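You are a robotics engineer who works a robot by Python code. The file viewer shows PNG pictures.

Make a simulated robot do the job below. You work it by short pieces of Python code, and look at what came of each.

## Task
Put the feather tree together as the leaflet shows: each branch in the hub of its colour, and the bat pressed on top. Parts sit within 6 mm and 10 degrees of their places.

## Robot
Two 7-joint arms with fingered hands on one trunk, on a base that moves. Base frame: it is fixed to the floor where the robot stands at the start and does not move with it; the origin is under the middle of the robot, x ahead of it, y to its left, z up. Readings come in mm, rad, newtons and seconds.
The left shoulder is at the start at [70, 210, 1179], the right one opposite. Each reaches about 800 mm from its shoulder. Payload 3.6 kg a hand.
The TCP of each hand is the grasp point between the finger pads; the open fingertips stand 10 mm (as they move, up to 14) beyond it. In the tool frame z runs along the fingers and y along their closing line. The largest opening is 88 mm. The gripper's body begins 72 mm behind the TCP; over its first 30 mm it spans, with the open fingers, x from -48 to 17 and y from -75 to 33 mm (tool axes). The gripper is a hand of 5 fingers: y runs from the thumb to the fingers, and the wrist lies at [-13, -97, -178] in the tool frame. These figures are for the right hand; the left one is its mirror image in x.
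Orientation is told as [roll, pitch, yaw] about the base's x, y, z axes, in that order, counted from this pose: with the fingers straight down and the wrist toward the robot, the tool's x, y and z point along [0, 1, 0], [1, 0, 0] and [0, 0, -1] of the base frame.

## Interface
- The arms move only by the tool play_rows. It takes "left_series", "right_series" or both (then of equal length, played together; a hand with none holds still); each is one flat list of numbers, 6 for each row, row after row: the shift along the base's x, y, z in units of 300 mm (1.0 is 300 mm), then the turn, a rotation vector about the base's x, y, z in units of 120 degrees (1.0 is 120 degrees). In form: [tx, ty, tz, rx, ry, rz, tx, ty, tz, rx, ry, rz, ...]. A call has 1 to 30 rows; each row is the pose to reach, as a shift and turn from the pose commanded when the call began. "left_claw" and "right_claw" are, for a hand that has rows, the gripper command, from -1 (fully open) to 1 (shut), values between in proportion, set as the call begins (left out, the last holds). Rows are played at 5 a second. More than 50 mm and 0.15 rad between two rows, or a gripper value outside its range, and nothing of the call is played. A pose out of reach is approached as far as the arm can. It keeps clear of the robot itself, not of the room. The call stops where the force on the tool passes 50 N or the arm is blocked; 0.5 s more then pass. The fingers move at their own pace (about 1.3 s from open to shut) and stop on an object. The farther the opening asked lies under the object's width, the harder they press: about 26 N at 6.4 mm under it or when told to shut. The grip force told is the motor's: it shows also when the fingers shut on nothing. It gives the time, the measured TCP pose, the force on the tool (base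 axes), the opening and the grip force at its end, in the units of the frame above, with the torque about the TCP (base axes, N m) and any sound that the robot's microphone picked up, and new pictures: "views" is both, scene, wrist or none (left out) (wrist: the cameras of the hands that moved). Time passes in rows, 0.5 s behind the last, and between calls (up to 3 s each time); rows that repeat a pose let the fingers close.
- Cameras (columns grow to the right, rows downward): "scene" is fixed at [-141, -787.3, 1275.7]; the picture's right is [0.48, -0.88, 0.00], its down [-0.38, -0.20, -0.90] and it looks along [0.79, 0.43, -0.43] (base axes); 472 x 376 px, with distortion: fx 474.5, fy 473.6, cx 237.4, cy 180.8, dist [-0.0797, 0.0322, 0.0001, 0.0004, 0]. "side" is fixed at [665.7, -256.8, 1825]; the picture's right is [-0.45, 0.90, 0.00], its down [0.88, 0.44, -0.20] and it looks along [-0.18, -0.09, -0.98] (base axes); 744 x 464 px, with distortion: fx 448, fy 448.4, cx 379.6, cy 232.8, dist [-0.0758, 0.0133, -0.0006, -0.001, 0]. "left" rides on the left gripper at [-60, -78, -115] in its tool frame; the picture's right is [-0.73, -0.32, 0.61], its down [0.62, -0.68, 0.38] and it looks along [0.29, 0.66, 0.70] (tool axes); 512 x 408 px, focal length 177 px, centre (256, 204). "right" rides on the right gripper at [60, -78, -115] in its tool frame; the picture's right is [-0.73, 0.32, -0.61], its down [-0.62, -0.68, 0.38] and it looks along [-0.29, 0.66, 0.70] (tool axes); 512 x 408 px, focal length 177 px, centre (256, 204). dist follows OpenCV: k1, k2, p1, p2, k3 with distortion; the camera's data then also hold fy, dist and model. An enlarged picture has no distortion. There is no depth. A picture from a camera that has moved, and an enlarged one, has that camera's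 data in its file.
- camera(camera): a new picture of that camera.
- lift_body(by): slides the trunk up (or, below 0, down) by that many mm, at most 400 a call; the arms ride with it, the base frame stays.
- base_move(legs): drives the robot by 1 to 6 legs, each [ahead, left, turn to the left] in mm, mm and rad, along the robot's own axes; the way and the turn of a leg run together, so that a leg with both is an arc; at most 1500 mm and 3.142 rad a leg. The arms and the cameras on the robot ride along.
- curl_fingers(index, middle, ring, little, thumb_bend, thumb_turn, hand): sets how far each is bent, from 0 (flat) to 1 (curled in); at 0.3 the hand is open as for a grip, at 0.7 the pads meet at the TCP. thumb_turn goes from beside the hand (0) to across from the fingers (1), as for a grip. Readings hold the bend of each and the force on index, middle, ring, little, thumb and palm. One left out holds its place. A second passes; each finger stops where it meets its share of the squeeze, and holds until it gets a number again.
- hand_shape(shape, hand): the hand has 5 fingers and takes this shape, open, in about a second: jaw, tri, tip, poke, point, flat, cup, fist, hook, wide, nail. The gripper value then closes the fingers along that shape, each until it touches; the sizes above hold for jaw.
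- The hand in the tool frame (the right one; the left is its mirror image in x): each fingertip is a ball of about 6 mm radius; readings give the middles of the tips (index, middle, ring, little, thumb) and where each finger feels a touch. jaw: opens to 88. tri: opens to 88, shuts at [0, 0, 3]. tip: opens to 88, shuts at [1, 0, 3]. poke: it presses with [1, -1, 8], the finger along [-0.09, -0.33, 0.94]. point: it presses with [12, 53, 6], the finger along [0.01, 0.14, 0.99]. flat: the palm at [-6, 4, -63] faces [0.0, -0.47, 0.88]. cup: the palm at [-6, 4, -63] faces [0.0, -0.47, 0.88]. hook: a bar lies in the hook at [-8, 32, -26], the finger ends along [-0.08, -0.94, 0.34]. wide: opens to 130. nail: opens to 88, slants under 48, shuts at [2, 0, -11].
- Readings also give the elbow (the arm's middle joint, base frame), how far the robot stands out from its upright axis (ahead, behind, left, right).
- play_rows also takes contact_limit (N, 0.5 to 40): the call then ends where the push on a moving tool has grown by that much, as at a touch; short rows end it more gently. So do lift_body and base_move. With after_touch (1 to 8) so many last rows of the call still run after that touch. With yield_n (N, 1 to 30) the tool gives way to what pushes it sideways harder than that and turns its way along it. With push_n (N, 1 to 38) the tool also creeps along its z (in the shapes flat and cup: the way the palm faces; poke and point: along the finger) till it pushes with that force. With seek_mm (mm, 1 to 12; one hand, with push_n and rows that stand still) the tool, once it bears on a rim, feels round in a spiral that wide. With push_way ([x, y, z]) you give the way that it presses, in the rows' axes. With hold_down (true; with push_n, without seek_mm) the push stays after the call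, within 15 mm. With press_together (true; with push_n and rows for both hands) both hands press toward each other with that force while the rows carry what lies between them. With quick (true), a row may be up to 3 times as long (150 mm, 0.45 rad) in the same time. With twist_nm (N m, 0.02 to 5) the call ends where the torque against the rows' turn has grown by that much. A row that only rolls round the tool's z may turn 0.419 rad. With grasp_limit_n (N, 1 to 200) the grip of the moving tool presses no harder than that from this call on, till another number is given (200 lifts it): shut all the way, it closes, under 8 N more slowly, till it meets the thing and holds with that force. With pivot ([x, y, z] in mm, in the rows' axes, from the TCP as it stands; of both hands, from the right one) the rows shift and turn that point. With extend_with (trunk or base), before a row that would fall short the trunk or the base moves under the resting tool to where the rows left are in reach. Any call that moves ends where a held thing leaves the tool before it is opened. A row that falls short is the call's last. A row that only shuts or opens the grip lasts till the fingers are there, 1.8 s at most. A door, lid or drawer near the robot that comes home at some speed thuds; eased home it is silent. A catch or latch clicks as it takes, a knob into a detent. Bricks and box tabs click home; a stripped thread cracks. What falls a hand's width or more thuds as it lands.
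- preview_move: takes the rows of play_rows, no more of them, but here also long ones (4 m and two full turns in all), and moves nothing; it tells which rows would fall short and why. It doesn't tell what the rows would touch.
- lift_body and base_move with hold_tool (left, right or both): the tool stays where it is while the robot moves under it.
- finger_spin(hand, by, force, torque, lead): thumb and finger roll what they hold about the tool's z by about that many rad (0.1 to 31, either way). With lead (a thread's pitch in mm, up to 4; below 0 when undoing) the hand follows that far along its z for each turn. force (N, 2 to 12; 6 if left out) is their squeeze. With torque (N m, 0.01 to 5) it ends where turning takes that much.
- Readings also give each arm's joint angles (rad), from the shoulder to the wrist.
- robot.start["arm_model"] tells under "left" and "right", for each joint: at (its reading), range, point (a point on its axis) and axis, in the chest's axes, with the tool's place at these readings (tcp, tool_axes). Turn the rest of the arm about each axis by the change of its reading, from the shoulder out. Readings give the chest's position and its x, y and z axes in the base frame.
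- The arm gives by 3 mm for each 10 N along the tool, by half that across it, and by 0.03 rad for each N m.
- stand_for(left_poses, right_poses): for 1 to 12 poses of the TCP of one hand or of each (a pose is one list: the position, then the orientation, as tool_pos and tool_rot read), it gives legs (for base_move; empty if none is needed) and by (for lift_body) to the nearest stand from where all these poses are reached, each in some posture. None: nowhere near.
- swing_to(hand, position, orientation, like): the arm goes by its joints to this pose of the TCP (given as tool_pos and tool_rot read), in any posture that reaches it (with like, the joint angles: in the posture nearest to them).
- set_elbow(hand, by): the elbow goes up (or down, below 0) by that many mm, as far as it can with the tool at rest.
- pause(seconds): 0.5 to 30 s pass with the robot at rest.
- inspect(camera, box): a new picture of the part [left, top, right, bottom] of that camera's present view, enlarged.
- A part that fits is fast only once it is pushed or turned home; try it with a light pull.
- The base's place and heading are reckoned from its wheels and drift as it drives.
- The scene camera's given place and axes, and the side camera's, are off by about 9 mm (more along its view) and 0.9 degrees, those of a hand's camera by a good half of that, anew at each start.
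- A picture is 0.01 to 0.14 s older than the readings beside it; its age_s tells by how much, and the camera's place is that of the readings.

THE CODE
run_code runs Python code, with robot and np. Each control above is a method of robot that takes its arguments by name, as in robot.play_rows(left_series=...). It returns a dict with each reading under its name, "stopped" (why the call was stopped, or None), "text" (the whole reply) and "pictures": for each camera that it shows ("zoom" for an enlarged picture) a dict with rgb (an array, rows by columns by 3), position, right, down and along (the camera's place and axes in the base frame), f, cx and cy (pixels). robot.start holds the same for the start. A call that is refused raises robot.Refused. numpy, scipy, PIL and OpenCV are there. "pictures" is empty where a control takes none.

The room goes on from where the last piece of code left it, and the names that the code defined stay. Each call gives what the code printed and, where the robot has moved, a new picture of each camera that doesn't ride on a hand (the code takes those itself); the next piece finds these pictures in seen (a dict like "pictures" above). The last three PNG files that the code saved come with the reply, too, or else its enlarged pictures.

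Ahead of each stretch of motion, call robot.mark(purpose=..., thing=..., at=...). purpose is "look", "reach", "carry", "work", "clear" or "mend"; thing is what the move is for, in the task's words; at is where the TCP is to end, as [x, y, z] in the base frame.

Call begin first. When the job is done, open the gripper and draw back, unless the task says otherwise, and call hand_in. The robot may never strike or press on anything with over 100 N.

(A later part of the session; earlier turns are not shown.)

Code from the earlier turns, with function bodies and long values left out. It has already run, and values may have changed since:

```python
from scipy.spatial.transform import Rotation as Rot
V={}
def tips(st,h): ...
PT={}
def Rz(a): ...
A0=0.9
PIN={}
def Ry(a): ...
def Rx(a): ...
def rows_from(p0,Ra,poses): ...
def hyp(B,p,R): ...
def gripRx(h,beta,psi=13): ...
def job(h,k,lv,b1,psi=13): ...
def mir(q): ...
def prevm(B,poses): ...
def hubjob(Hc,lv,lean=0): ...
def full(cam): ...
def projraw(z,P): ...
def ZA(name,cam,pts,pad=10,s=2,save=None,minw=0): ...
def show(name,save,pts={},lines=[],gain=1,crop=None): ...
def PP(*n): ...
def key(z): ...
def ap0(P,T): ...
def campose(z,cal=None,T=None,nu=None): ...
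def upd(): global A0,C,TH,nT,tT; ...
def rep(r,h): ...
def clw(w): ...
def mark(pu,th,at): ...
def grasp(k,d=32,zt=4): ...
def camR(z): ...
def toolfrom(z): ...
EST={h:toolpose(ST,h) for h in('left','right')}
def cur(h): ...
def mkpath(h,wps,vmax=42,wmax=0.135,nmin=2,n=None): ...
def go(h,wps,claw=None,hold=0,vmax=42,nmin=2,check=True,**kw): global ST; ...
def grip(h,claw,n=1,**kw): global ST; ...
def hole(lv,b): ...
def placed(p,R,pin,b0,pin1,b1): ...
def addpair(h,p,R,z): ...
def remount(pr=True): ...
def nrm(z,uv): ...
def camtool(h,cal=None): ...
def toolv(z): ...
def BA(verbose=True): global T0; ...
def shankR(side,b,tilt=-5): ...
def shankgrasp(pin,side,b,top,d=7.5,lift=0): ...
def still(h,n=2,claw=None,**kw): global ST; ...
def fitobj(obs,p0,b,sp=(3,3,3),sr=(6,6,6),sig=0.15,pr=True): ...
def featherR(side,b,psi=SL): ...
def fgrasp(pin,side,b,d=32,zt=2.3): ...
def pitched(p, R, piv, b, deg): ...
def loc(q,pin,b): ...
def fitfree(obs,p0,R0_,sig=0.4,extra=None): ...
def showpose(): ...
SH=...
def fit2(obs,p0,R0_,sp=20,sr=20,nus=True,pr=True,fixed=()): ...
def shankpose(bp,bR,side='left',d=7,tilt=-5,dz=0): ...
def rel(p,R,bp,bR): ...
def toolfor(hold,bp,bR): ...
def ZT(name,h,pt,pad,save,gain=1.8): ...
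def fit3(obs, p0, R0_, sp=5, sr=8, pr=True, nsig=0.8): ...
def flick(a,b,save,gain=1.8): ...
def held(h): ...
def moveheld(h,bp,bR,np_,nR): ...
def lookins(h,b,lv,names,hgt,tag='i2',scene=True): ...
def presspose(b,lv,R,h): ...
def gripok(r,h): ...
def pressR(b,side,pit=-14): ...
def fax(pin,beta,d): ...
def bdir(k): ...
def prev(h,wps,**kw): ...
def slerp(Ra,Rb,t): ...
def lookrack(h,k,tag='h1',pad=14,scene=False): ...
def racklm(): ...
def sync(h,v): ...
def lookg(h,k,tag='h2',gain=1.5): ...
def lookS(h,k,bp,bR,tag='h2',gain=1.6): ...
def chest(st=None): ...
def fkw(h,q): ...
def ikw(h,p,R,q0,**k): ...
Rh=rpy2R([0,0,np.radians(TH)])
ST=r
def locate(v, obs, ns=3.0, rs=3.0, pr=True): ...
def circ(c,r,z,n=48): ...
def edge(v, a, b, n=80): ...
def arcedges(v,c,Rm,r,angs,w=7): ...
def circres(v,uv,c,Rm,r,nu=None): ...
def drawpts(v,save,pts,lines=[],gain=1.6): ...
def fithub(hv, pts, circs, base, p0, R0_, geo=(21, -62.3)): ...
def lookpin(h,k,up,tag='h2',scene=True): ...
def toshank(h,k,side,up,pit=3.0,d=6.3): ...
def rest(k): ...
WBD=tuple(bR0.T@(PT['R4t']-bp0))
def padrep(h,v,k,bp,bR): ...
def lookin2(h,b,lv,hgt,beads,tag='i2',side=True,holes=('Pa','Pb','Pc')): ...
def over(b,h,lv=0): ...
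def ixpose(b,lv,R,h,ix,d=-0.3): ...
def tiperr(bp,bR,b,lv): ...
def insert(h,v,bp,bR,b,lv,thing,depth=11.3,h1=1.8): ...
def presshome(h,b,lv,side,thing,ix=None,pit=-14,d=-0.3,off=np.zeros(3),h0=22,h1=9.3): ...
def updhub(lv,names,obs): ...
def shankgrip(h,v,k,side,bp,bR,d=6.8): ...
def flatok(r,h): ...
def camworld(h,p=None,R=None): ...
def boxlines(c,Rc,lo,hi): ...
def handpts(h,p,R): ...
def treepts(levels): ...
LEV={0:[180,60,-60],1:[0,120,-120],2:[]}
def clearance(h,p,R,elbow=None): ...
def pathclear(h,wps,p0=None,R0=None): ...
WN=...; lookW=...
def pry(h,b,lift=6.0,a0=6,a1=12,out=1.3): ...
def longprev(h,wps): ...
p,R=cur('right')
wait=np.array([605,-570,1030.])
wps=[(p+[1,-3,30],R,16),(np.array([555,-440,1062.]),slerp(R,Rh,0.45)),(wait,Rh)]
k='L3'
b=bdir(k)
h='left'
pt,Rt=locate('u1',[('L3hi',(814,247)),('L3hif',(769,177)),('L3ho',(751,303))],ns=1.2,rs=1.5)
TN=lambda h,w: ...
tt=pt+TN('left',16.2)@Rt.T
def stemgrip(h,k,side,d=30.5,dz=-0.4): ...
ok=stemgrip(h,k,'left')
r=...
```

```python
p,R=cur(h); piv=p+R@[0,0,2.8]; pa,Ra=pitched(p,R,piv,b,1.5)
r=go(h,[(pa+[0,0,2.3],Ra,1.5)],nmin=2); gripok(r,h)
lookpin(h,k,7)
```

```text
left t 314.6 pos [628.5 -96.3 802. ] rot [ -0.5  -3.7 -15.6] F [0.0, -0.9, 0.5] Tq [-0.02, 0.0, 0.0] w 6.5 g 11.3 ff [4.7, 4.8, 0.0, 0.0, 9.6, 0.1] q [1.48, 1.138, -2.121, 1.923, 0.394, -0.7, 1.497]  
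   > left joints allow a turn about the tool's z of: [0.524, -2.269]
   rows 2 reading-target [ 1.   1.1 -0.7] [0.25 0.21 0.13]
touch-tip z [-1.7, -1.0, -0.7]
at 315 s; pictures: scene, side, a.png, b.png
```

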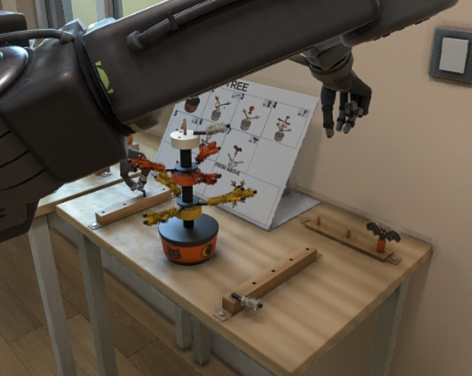

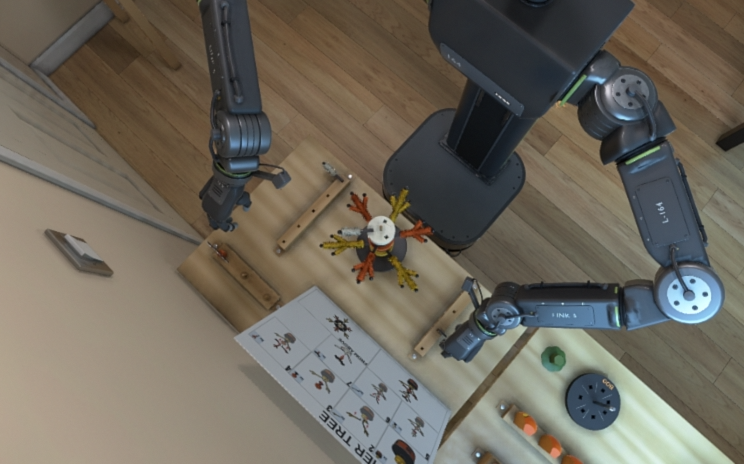

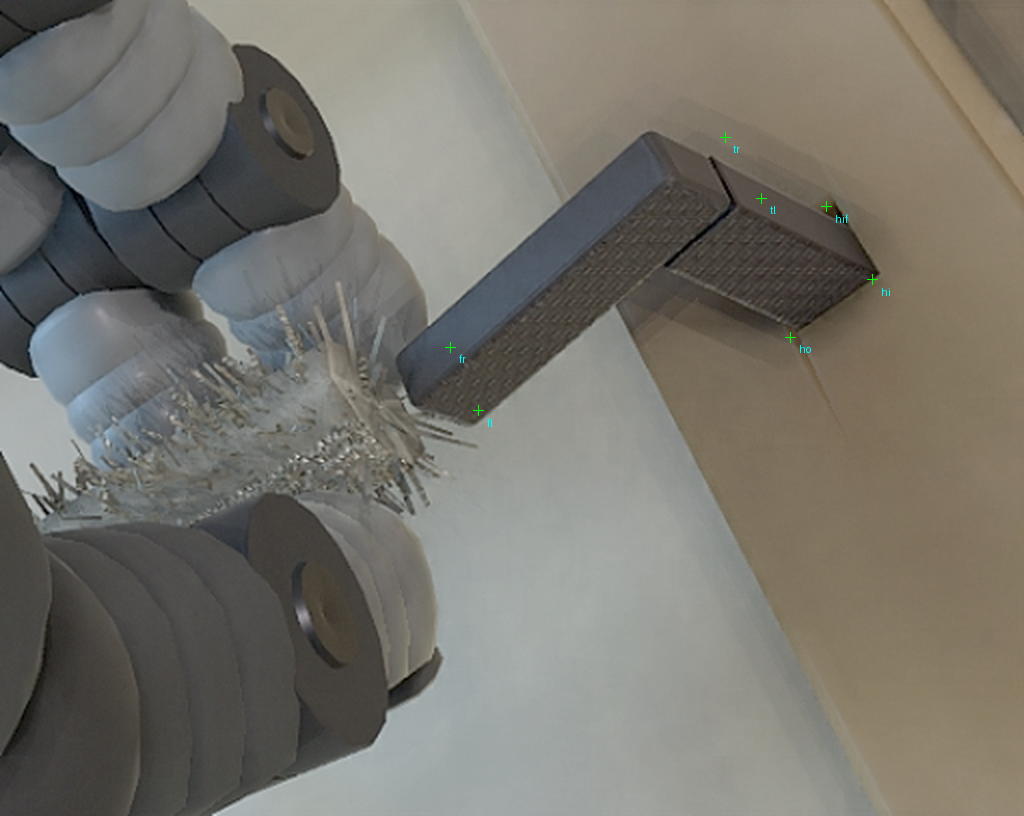

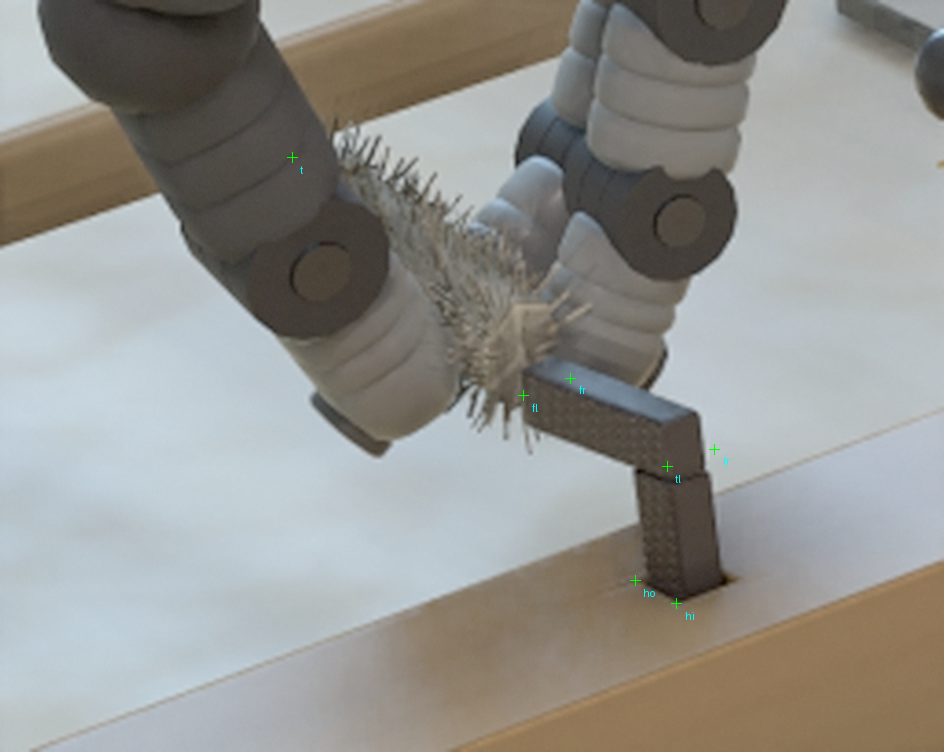

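```python
obs=[('h2','L3hi',(880,273)),('h2','L3hif',(833,199),0.5),('h2','L3ho',(796,332)),('h2','tr',(651,130)),('h2','tl',(670,172)),('h2','fr',(397,358),0.4),('h2','jr',(712,157)),('h2','jl',(733,205)),('h2','jol',(667,266)),('h2','bfl',(475,426),0.4),
('h2s','tr',(697,411),0.4),('h2s','tl',(665,422),0.4),('h2s','jr',(709,474),0.4),('h2s','jl',(672,479),0.4),('h2s','jol',(636,470),0.4)]
bp,bR=fit3(obs,rest(k)[0]+[0,0,10],rest(k)[1]@Ry(4))
padrep('left','h2',k,bp,bR)
nar=np.array([1,.75,1])
show('h2','a.png',{n:PT[k+n] for n in('hi','ho','hif')}|{n:bp+bR@(np.array(SH[n])*nar) for n in('tl','tr','fl','fr','jr','jl','jol','bfl','pt')},gain=1.7)
show('h2s','b.png',{n:PT[k+n] for n in('hi','ho','hif')}|{n:bp+bR@(np.array(SH[n])*nar) for n in('tl','tr','fl','fr','jr','jl','jol','bfl','pt')},gain=1.7)
print(cur('left'), toolv(V['h2']))
```

```text
origin [ 621.94 -125.15  797.62] tip [ 619.23 -127.21  778.11] yaw,pitch(tip down),roll [74.52  7.93  5.98] narrow 0.75 sd [0.26 0.16 0.26 1.91 1.16 1.12] 
  res/sig [-0.8 -0.6 -0.2 -0.2 -0.3 -1.   0.4  0.3  1.2  0.6  1.4 -0.6 -1.3  1.5 -0.3  0.6  0.2 -0.9  0.5 -0.   1.6 -0.1  0.7 -0.5  0.2 -1.5 -0.  -0.4  0.2
 -0.9]
raise [ 3.43 -2.05  8.9 ]
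I [22.2 -5.4  3.5]
M [36.2 -6.   6.5]
T [30.8 11.7  3.2]
(array([627.5 , -97.4 , 802.67]), array([[ 0.27,  0.96,  0.06],
       [ 0.96, -0.27, -0.03],
       [-0.01,  0.07, -1.  ]])) (array([628.13, -95.95, 800.15]), array([[ 0.27,  0.96,  0.06],
       [ 0.96, -0.27, -0.03],
       [-0.01,  0.06, -1.  ]]))
at 315 s; pictures: a.png, b.png
```

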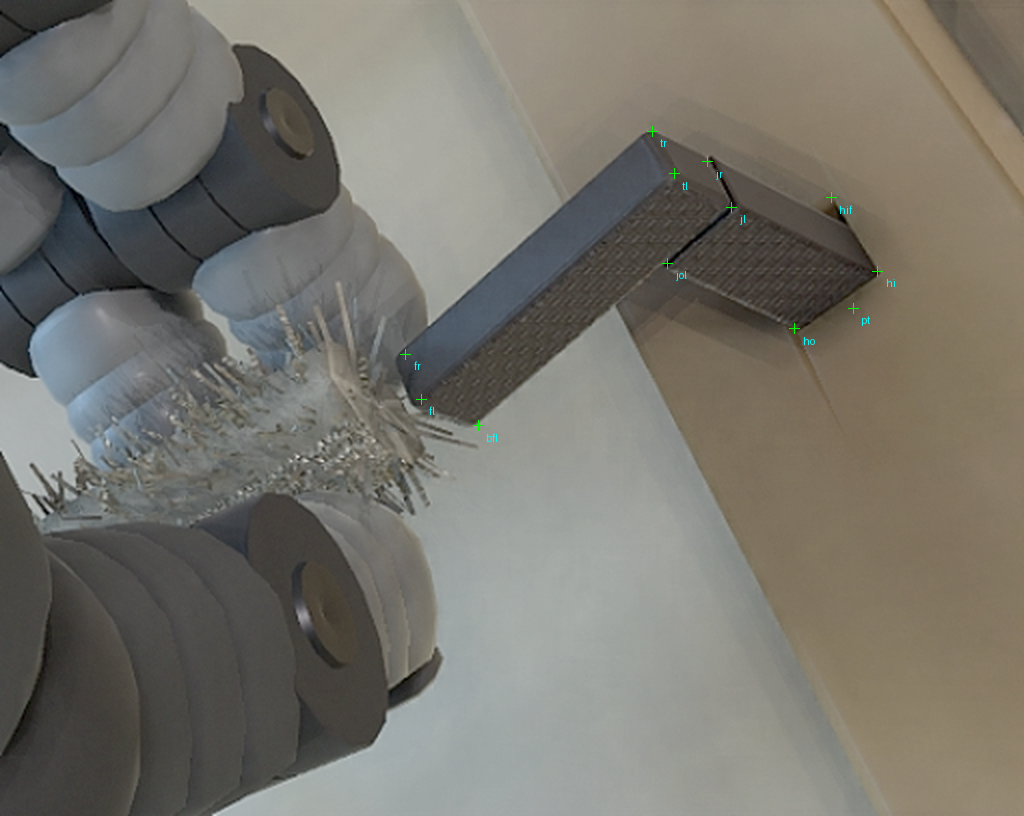

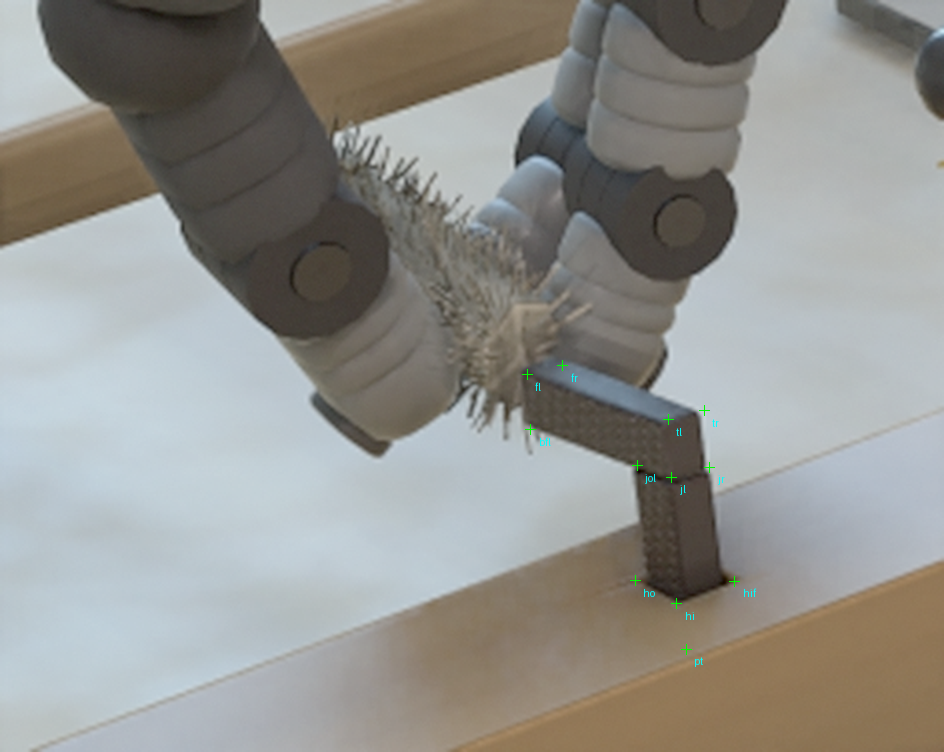

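```python
h='left'; sync('left','h2'); p,R=cur(h)
bp1=bp+Rz(b)@np.array([-0.3,0.7,-0.2]); bR1=Rz(b)@Ry(6)
ps,Rs=shankpose(bp1+[0,0,0.6],bR1,'left',5.8,-4)
print(Rz(b).T@(ps-p),Rot.from_matrix(Rs@R.T).as_rotvec(degrees=True))
mark('reach','white branch',ps)
r=go(h,[(p+[0,0,0.1],R,0.1),(ps,Rs,10)],claw=clw(18),hold=1)
lookpin(h,k,9,'h3')
```

```text
[-24.09  -1.16  -0.66] [-5.1   1.44 -0.  ]
left t 317.2 pos [ 619.4 -119.9  801.5] rot [ -6.1  -4.  -15.4] F [-0.3, -1.2, 0.4] Tq [0.02, -0.03, 0.0] w 18.0 g 0.0 ff [0.0, 0.1, 0.0, 0.1, 0.0, 0.0] q [1.438, 1.126, -2.079, 1.929, 0.384, -0.651, 1.564]  
   > left joints allow a turn about the tool's z of: [0.698, -2.443]
   rows 7 reading-target [-3.3 -0.5  2. ] [-0.12 -0.   -0.03]
at 317 s; pictures: scene, side, a.png, b.png
```

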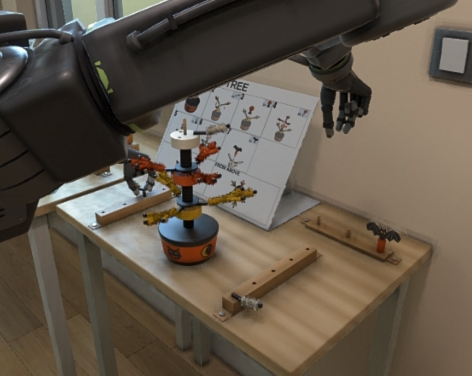

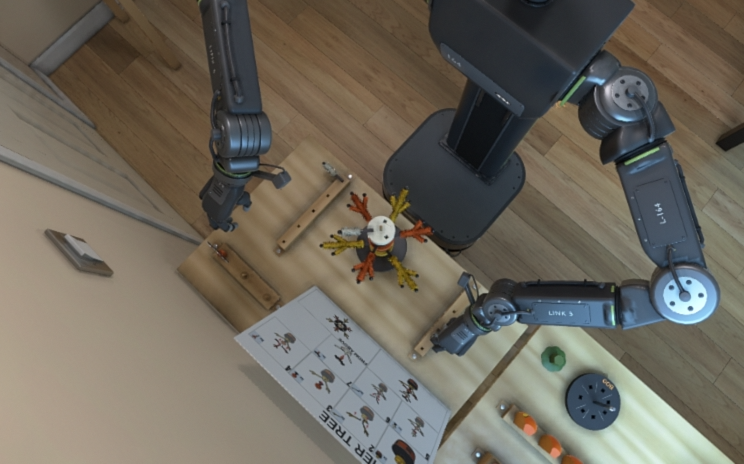

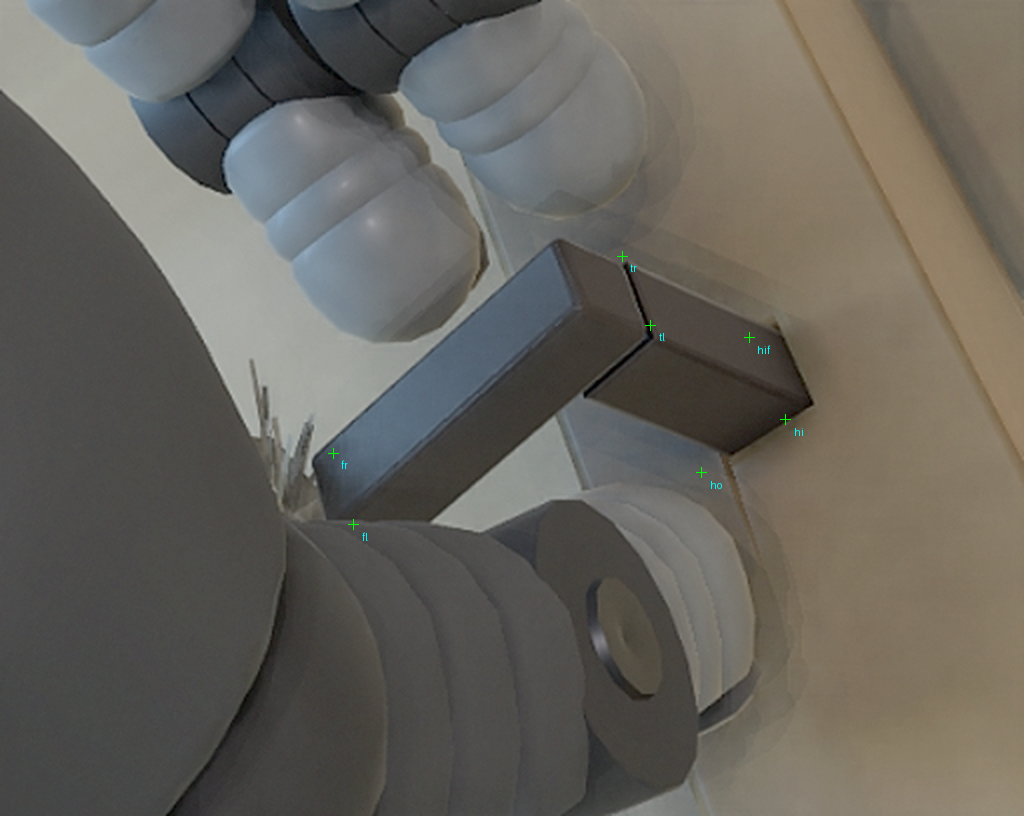

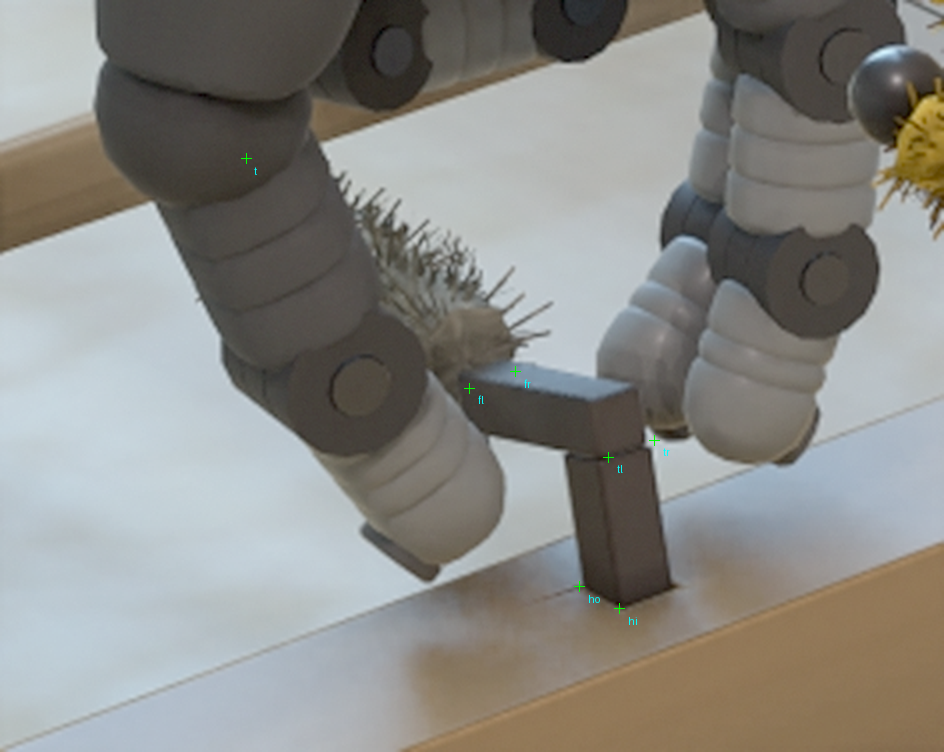

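```python
obs=[('h3','L3hi',(813,404)),('h3','L3hif',(777,320),0.5),('h3','L3ho',(729,457)),('h3','tr',(556,238)),('h3','tl',(579,306)),('h3','fr',(312,461),0.4),('h3','jr',(625,263)),('h3','jl',(652,337)),('h3','jol',(584,396)),
('h3s','tr',(638,385),0.4),('h3s','tl',(591,401),0.4),('h3s','jr',(648,447),0.4),('h3s','jl',(600,458),0.4),('h3s','jol',(566,452),0.4)]
bp,bR=fit2(obs,rest(k)[0]+[0,0,10],rest(k)[1]@Ry(6),sp=5,sr=8)
padrep('left','h3',k,bp,bR); print(toolv(V['h3'])[0],cur(h)[0])
```

```text
origin [ 620.81 -124.85  800.96] yaw,pitch(tip down),roll [74.96 12.25  4.61] sd [0.29 0.18 0.28 1.62 1.22 1.13] 
  res/sig [-0.1  0.5 -0.2  0.5 -0.3  0.5  0.8  0.4  0.7 -0.1  0.8 -0.  -0.9  0.8 -1.3 -0.5  0.2 -1.5 -0.3  1.  -0.1  0.3 -0.4 -0.6 -0.6  0.  -0.4 -0.1]
raise [ 3.42 -0.88 12.25]
I [ -1.8 -13.   -2.2]
M [ 11.2 -14.2   0. ]
T [ 4.9 17.  -4. ]
[ 620.73 -120.25  800.75] [ 622.68 -119.45  799.5 ]
at 317 s; pictures: none, as the robot has not moved
```

```python
sync('left','h3'); p,R=cur(h)
ps,Rs=shankpose(bp+[0,0,0.2],Rz(b)@Ry(10)@Rx(2),'left',5.8,-4)
print(Rz(b).T@(ps-p),Rot.from_matrix(Rs@R.T).as_rotvec(degrees=True))
tt=ps+np.array(ST[h+'_fingertips'])@Rs.T
for i,n in((0,'I'),(1,'M'),(4,'T')): print(n,(bR.T@(tt[i]-bp)).round(1))
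print(ST[h+'_fingertips'])
```

```text
[ 1.68 -1.25  1.47] [-3.31  3.   -0.28]
I [ -0.8 -14.   -0.4]
M [ 12.4 -15.3   0.9]
T [ 6.  16.  -1.6]
[[-6.4, 13.9, 4.2], [6.8, 15.1, 3.6], [20.2, -5.0, -46.5], [31.0, -7.3, -52.2], [0.0, -16.2, 2.3]]
at 317 s; pictures: none, as the robot has not moved
```

```python
ps=ps+[0,0,0.3]
mark('reach','white branch',ps)
r=go(h,[(ps,Rs,2)],nmin=2,claw=clw(13))
r=still(h,3,claw=1,grasp_limit_n=10); ok=flatok(r,h); print(ok)
lookpin(h,k,12,'h4')
```

```text
left t 318.2 pos [ 623.3 -120.1  803.2] rot [-10.   -1.8 -15.6] F [0.6, -0.3, 0.3] Tq [0.04, -0.01, -0.02] w 14.0 g 0.1 ff [0.1, 0.1, 0.1, 0.1, 0.0, 0.0] q [1.468, 1.134, -2.1, 1.888, 0.499, -0.552, 1.501]  
   > left joints allow a turn about the tool's z of: [2.443, -2.793]
   rows 2 reading-target [ 0.9 -1.1  0.7] [ 0.07  0.12 -0.18]
left t 319.9 pos [ 623.2 -120.2  803.3] rot [-10.   -1.8 -15.6] F [-1.0, 0.2, -0.4] Tq [-0.01, -0.02, 0.0] w 1.3 g 9.8 ff [4.0, 4.4, 0.1, 0.0, 9.0, 0.0] q [1.47, 1.134, -2.1, 1.888, 0.499, -0.552, 1.501]  
   > left joints allow a turn about the tool's z of: [2.443, -2.793]
   tips [[-6.4, 7.1, 2.4], [7.7, 5.6, 3.8], [20.4, -5.9, -52.2], [30.4, -6.3, -56.6], [0.4, -5.8, 2.1]] touch [[-6.7, 3.0, 2.2], [7.6, 1.5, 1.6], None, None, [1.5, -1.6, 2.8]] meanF [-0.35, -0.05, 0.07]
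touch-tip [[-0.3, -4.1, -0.2], [-0.1, -4.1, -2.2], [1.1, 4.2, 0.7]]
False
at 320 s; pictures: scene, side, a.png, b.png
```

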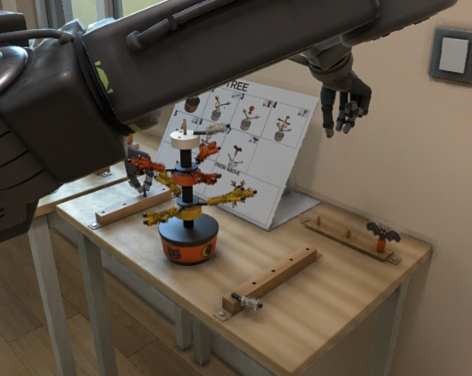

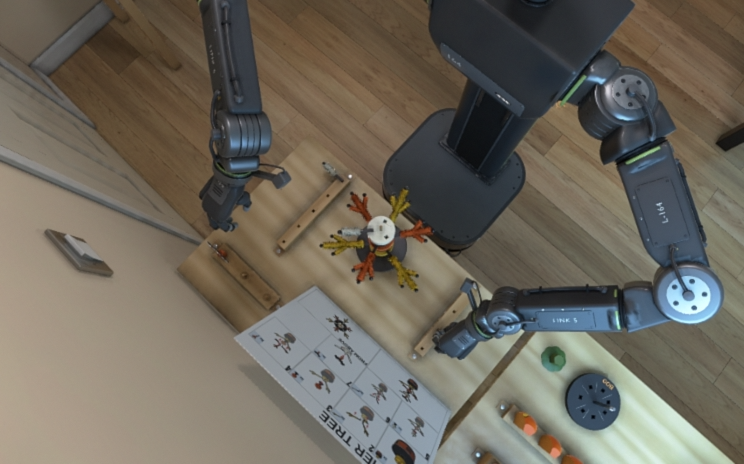

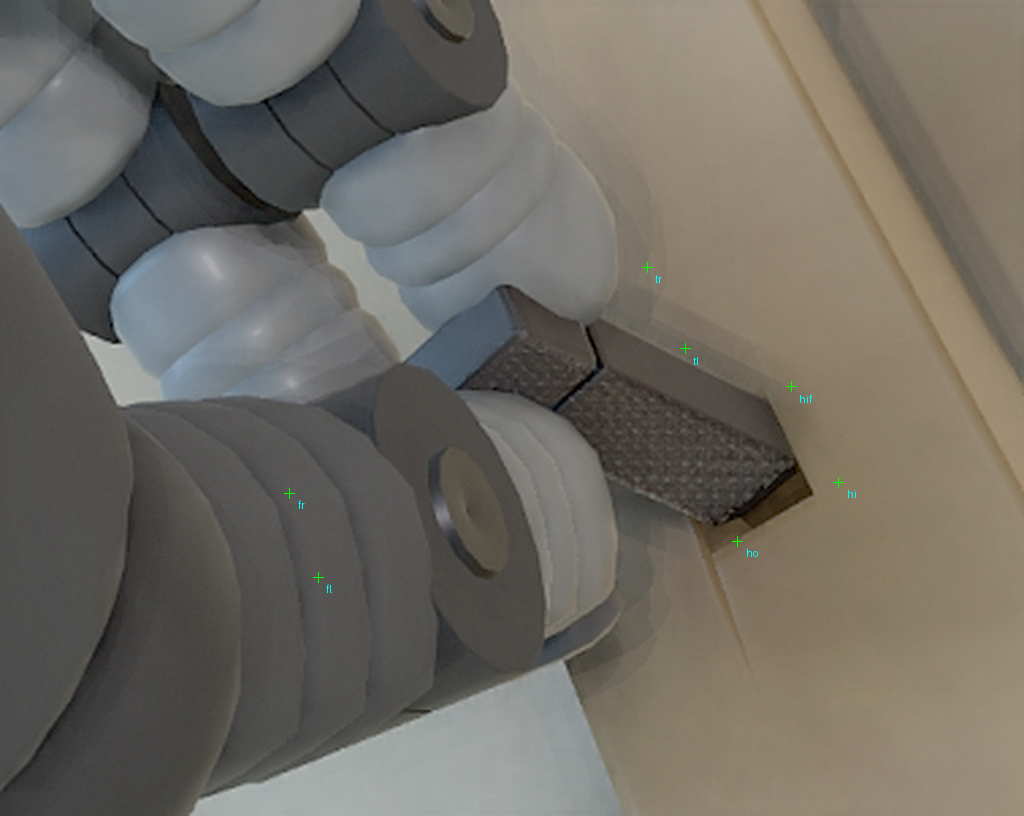

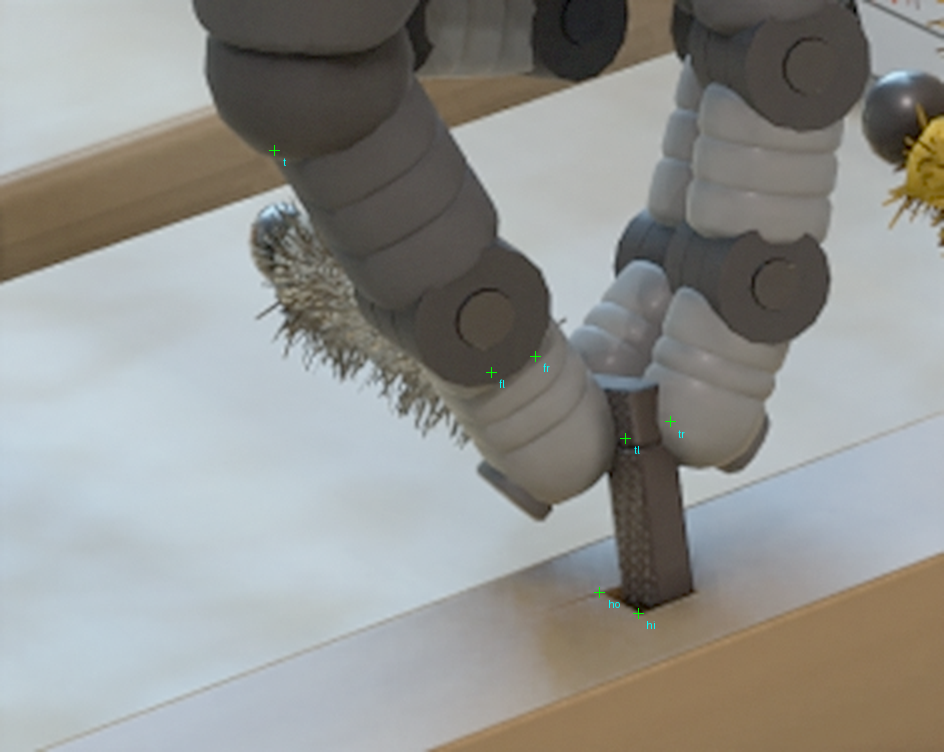

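```python
obs=[('h4','L3hi',(814,494)),('h4','L3hif',(769,397),0.5),('h4','L3ho',(712,557)),('h4','tr',(503,285)),('h4','tl',(519,333)),('h4','jr',(586,325)),('h4','jl',(600,369)),('h4','jol',(557,408),0.6),('h4','pl',(796,463),0.3),('h4','pol',(708,523),0.3),
('h4s','tr',(657,384),0.4),('h4s','tl',(628,391),0.4),('h4s','jr',(662,443),0.5),('h4s','jl',(637,449),0.4)]
bp,bR=fit3(obs,bp,bR,sp=4,sr=8)
padrep('left','h4',k,bp,bR); print(toolv(V['h4'])[0],cur(h)[0])
nar=np.array([1,.7,1])
show('h4','a.png',{n:PT[k+n] for n in('hi','ho','hif')}|{n:bp+bR@(np.array(SH[n])*nar) for n in('tl','tr','fl','fr','jr','jl','jol','pl','pol','pr','pt')},gain=1.7)
show('h4s','b.png',{n:PT[k+n] for n in('hi','ho','hif')}|{n:bp+bR@(np.array(SH[n])*nar) for n in('tl','tr','fl','fr','jr','jl','jol','pl','pol','pr','pt')}|{'B':bp+bR@WBD},gain=1.7)
```

```text
origin [ 623.13 -124.41  801.71] tip [ 619.17 -128.64  782.77] yaw,pitch(tip down),roll [72.45 15.44  7.27] narrow 0.57 sd [0.3  0.18 0.31 0.97 0.84 2.81] 
  res/sig [-0.   0.2 -0.2  0.2  0.3 -0.8  1.6  0.7  0.9 -0.1 -1.  -0.8 -0.9 -0.1 -3.   1.7 -0.8  0.4  1.7 -0.3 -0.1  0.5  0.5  0.1  0.4 -0.5 -0.2 -0.7]
raise [ 4.47 -2.99 12.99]
I [-1.2 -6.   0.1]
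M [12.9 -4.2 -0.2]
T [ 5.2  7.1 -1.1]
[ 623.34 -119.06  802.47] [ 622.4  -118.98  802.52]
at 320 s; pictures: a.png, b.png
```

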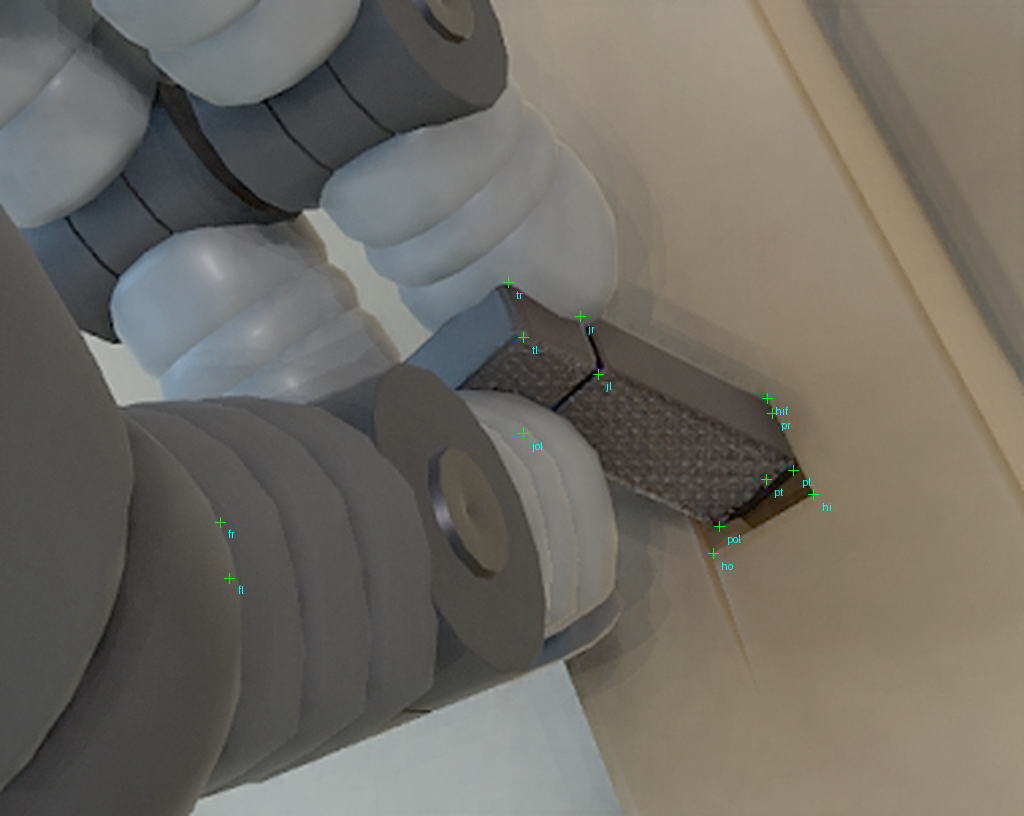

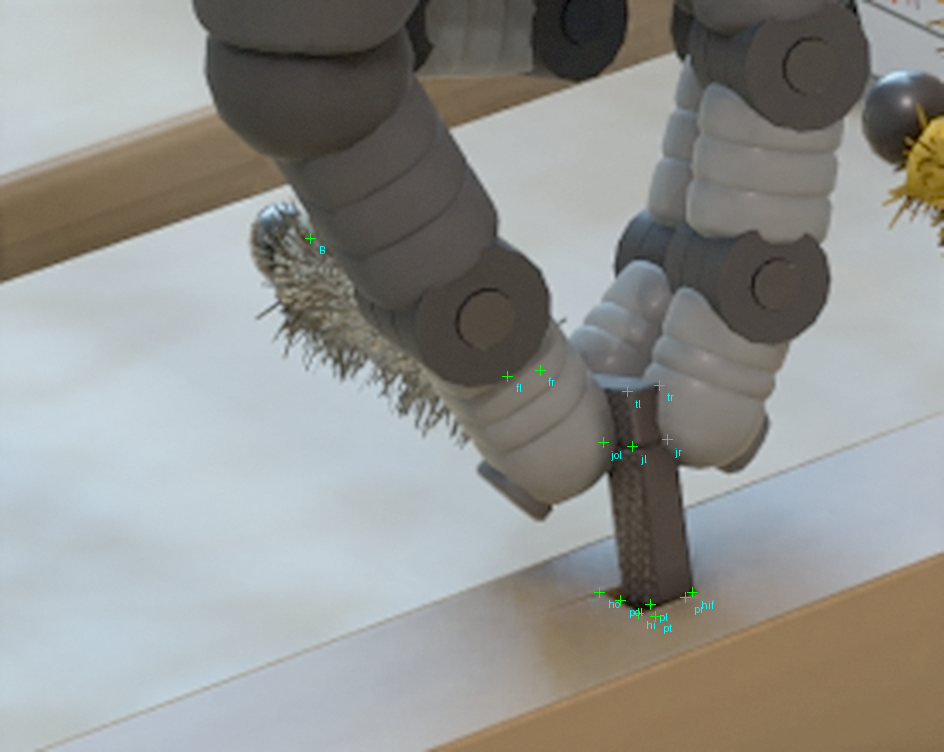

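```python
obs2=[o for o in obs if o[1]!='jol']+[('h4s',tuple(WBD),(280,232),0.6)]
bp,bR=fit3(obs2,bp,bR,sp=4,sr=8)
padrep('left','h4',k,bp,bR)
sync('left','h4'); p,R=cur(h)
HOLD=rel(p,R,bp,bR) if False else (R.T@(bp-p),R.T@bR)
bo=60+A0
pt_,Rt_=toolfor(HOLD,over(bo,7,2),Rz(bo))
print(pt_,Rot.from_matrix(Rt_@np.array([[0,1,0],[1,0,0],[0,0,-1.]]).T).as_euler('xyz',degrees=True))
print(LEV)
```

```text
origin [ 622.97 -124.36  801.82] tip [ 619.25 -128.39  782.8 ] yaw,pitch(tip down),roll [75.35 14.28  7.47] narrow 0.58 sd [0.27 0.16 0.28 0.88 0.49 0.68] 
  res/sig [ 0.   0.2 -0.2  0.2  0.3 -0.8  1.4  0.8  1.3 -0.2 -1.7 -0.7 -0.8 -0.2 -1.3  0.4  1.2  0.4 -0.3  0.3  0.4  0.   0.3 -0.6 -0.3 -0.8  0.3  0.5]
raise [ 4.47 -2.82 13.11]
I [-1.5 -6.1 -0.1]
M [12.7 -5.1 -0.6]
T [ 5.6  6.6 -1.2]
[ 518.6  -306.38 1033.07] [  4.44  -9.18 -30.09]
{0: [180, 60, -60], 1: [0, 120, -120], 2: [-60]}
at 320 s; pictures: none, as the robot has not moved
```

```python
p1=p+[0.6,0.8,14]
w=[(p1+[0,-3,30],slerp(R,Rt_,0.05),25),(np.array([622,-165,960.]),slerp(R,Rt_,0.4),42),(np.array([575,-245,1052.]),slerp(R,Rt_,0.8),42),(pt_+[6,6,20],Rt_,25),(pt_,Rt_,10)]
print(pathclear(h,w,p1,R))
sv=EST[h]; Y=mkpath(h,[(p1,R,7)]+w); print(len(Y)); print(robot.preview_move(left_series=[float(v) for v in Y.ravel()])['text'][:400])
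mark('carry','white branch',pt_-[0,0,19])
r=go(h,[(p1,R,6)]); print(flatok(r,h))
```

```text
(np.float64(15.9), 'finger', 'peg', [519.0, -306.0, 1033.0])
16
every row is in reach
left fingertips at the last pose, as now bent (base frame): [[522.0, -316.0, 1032.0], [528.0, -302.0, 1033.0], [515.0, -284.0, 1086.0], [518.0, -276.0, 1091.0], [514.0, -303.0, 1031.0]]
left t 321.2 pos [ 623.5 -117.9  817.1] rot [ -9.9  -1.8 -15.6] F [0.1, 0.7, -0.4] Tq [0.01, 0.04, -0.01] w 1.6 g 9.5 ff [4.2, 4.6, 0.1, 0.1, 8.8, 0.0] q [1.48, 1.15, -2.093, 1.902, 0.527, -0.559, 1.471]  
   > left joints allow a turn about the tool's z of: [0.349, -2.618]
   rows 4 reading-target [-0.5  0.4  0.7] [ 0.18  0.09 -0.17]
touch-tip [[-0.4, -4.3, 1.0], [1.0, -3.5, -1.7], [-0.3, 4.1, 1.0]]
True
at 321 s; pictures: scene, side
```

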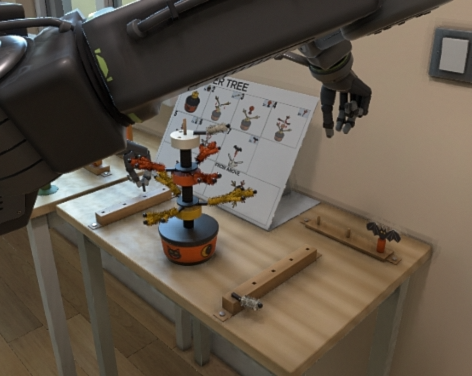

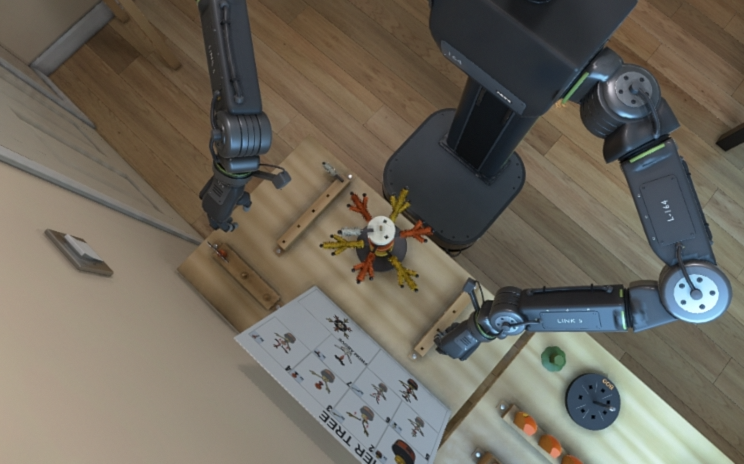

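```python
p,R=cur(h); bq=p+R@HOLD[0]; bRq=R@HOLD[1]; t=tips(ST,h)
ZA('h5',h,[bq+bRq@SH['pt'],bq+bRq@[26,0,3],t[0],t[1],t[4]],12,2)
nar=np.array([1,.6,1])
show('h5','a.png',{n:bq+bRq@(np.array(SH[n])*nar) for n in('tl','tr','jr','jl','pl','pol','pr','pt')},gain=1.7)
ZA('h5s','scene',[t[0],t[1],t[4],bq+bRq@SH['pt'],bq+bRq@WBD],6,2)
show('h5s','b.png',{n:bq+bRq@(np.array(SH[n])*nar) for n in('tl','tr','jr','jl','pl','pol','pr','pt')}|{'B':bq+bRq@WBD},gain=1.7)
```

```text
at 321 s; pictures: a.png, b.png
```

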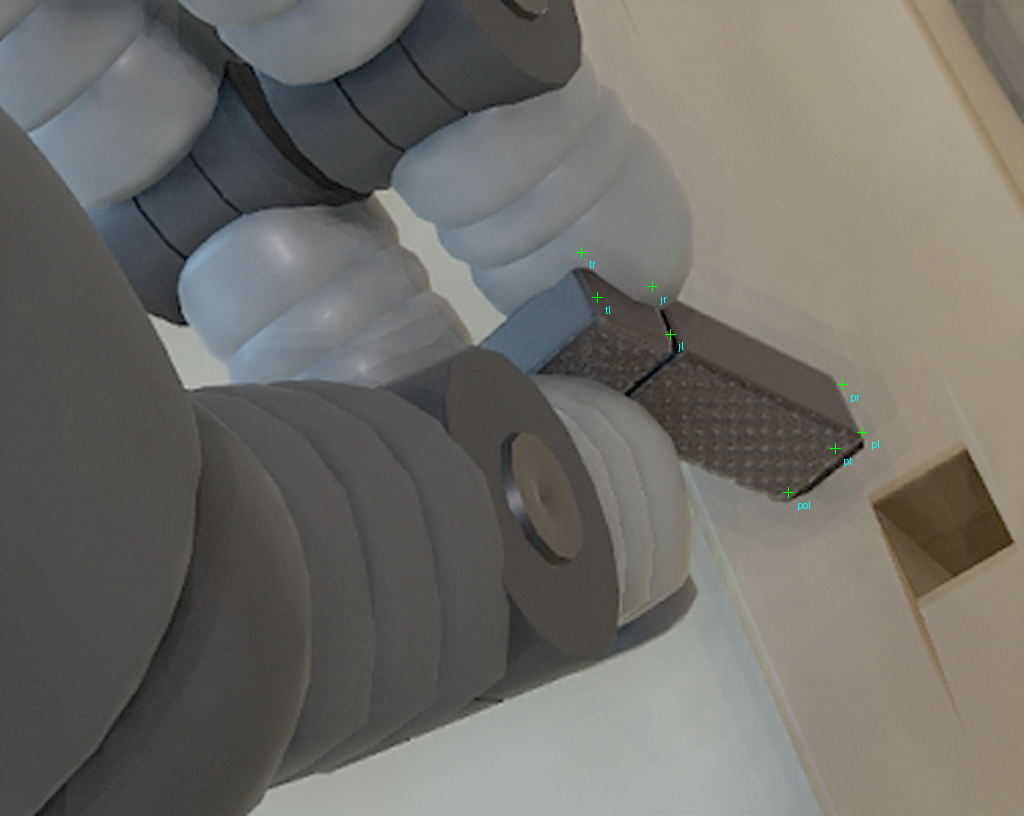

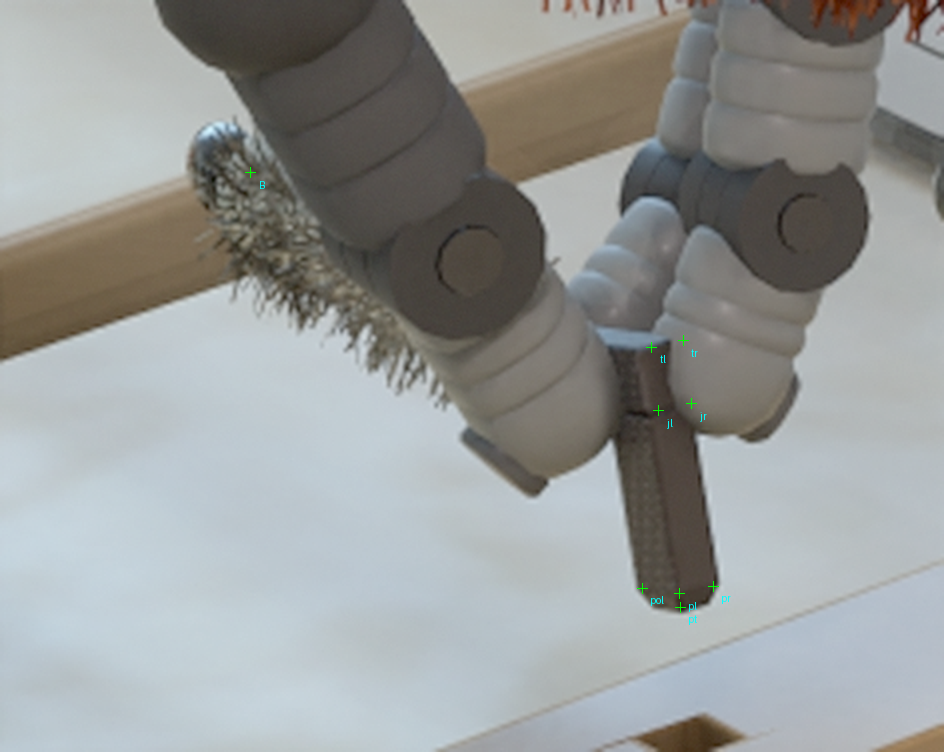

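```python
obs=[('h5','L3hi',(1015,542)),('h5','L3hif',(966,446)),('h5','L3ho',(916,599)),('h5','L3hof',(871,502)),('h5','tr',(581,267)),('h5','tl',(597,317)),('h5','jr',(661,306)),('h5','jl',(679,352)),('h5','pl',(863,441),0.3),('h5','pol',(785,501),0.3),('h5','pr',(832,378),0.4),
('h5s','tr',(668,341),0.4),('h5s','tl',(636,349),0.4),('h5s','jl',(648,416),0.4),('h5s','pl',(677,597),0.5),('h5s','pr',(718,587),0.5),('h5s','pol',(640,590),0.5),('h5s',tuple(WBD),(220,152),0.6)]
bp,bR=fit3(obs,bq,bRq,sp=4,sr=8)
padrep('left','h5',k,bp,bR); sync('left','h5'); p,R=cur(h); HOLD=rel(p,R,bp,bR)
pt_,Rt_=toolfor(HOLD,over(bo,7,2),Rz(bo))
print(pt_,Rot.from_matrix(Rt_@np.array([[0,1,0],[1,0,0],[0,0,-1.]]).T).as_euler('xyz',degrees=True))
w=[(p+[0,-3,30],slerp(R,Rt_,0.05),22),(np.array([622,-165,960.]),slerp(R,Rt_,0.4),40),(np.array([575,-245,1052.]),slerp(R,Rt_,0.8),40),(pt_+[6,6,20],Rt_,25),(pt_,Rt_,10)]
pc=pathclear(h,w); print(pc); assert pc[0]>10
mark('carry','white branch',pt_-[0,0,19])
r=go(h,w); print(flatok(r,h))
bq,bRq=lookin2(h,bo,2,7,[WBD],holes=('Qa','Qb','Qc'))
```

```text
origin [ 623.27 -122.42  815.54] tip [ 620.77 -126.37  796.3 ] yaw,pitch(tip down),roll [75.9  12.99  4.24] narrow 0.63 sd [0.25 0.14 0.24 0.68 0.47 0.67] 
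  res/sig [-0.5 -0.  -0.1  0.7  0.1 -0.5  0.2  0.4  1.2  0.6  2.2  0.3 -1.8 -1.5 -0.8 -0.2 -0.8 -0.4 -0.3 -0.3  0.3  1.4  0.4  0.2  0.4  0.5 -0.2 -0.5 -0.4
 -0.5 -1.5 -0.6 -0.6 -0.4  0.5  1.6]
raise [ 6.42 -2.58 26.83]
I [-1.8 -5.5  0.5]
M [12.4 -4.5 -0.3]
T [ 6.4  7.7 -0.2]
[ 518.03 -306.39 1033.91] [  3.12  -5.85 -30.57]
(np.float64(16.0), 'finger', 'peg', [518.0, -306.0, 1034.0])
left t 324.8 pos [ 518.6 -307.9 1033.3] rot [  3.   -5.8 -30.8] F [0.3, 0.8, 0.0] Tq [-0.01, 0.03, -0.01] w 0.2 g 10.4 ff [3.7, 4.6, 0.0, 0.1, 8.3, 0.0] q [1.993, 0.667, -1.909, 2.302, 0.991, -1.225, 1.517]  
   > left joints allow a turn about the tool's z of: [2.618, -2.094]
   rows 15 reading-target [ 0.6 -1.5 -0.6] [-0.09  0.12 -0.21]
touch-tip [[0.2, -3.6, 0.5], [0.7, -1.8, 0.6], [0.8, 3.1, 1.2]]
True
at 325 s; pictures: scene, side, a.png, b.png, c.png
```

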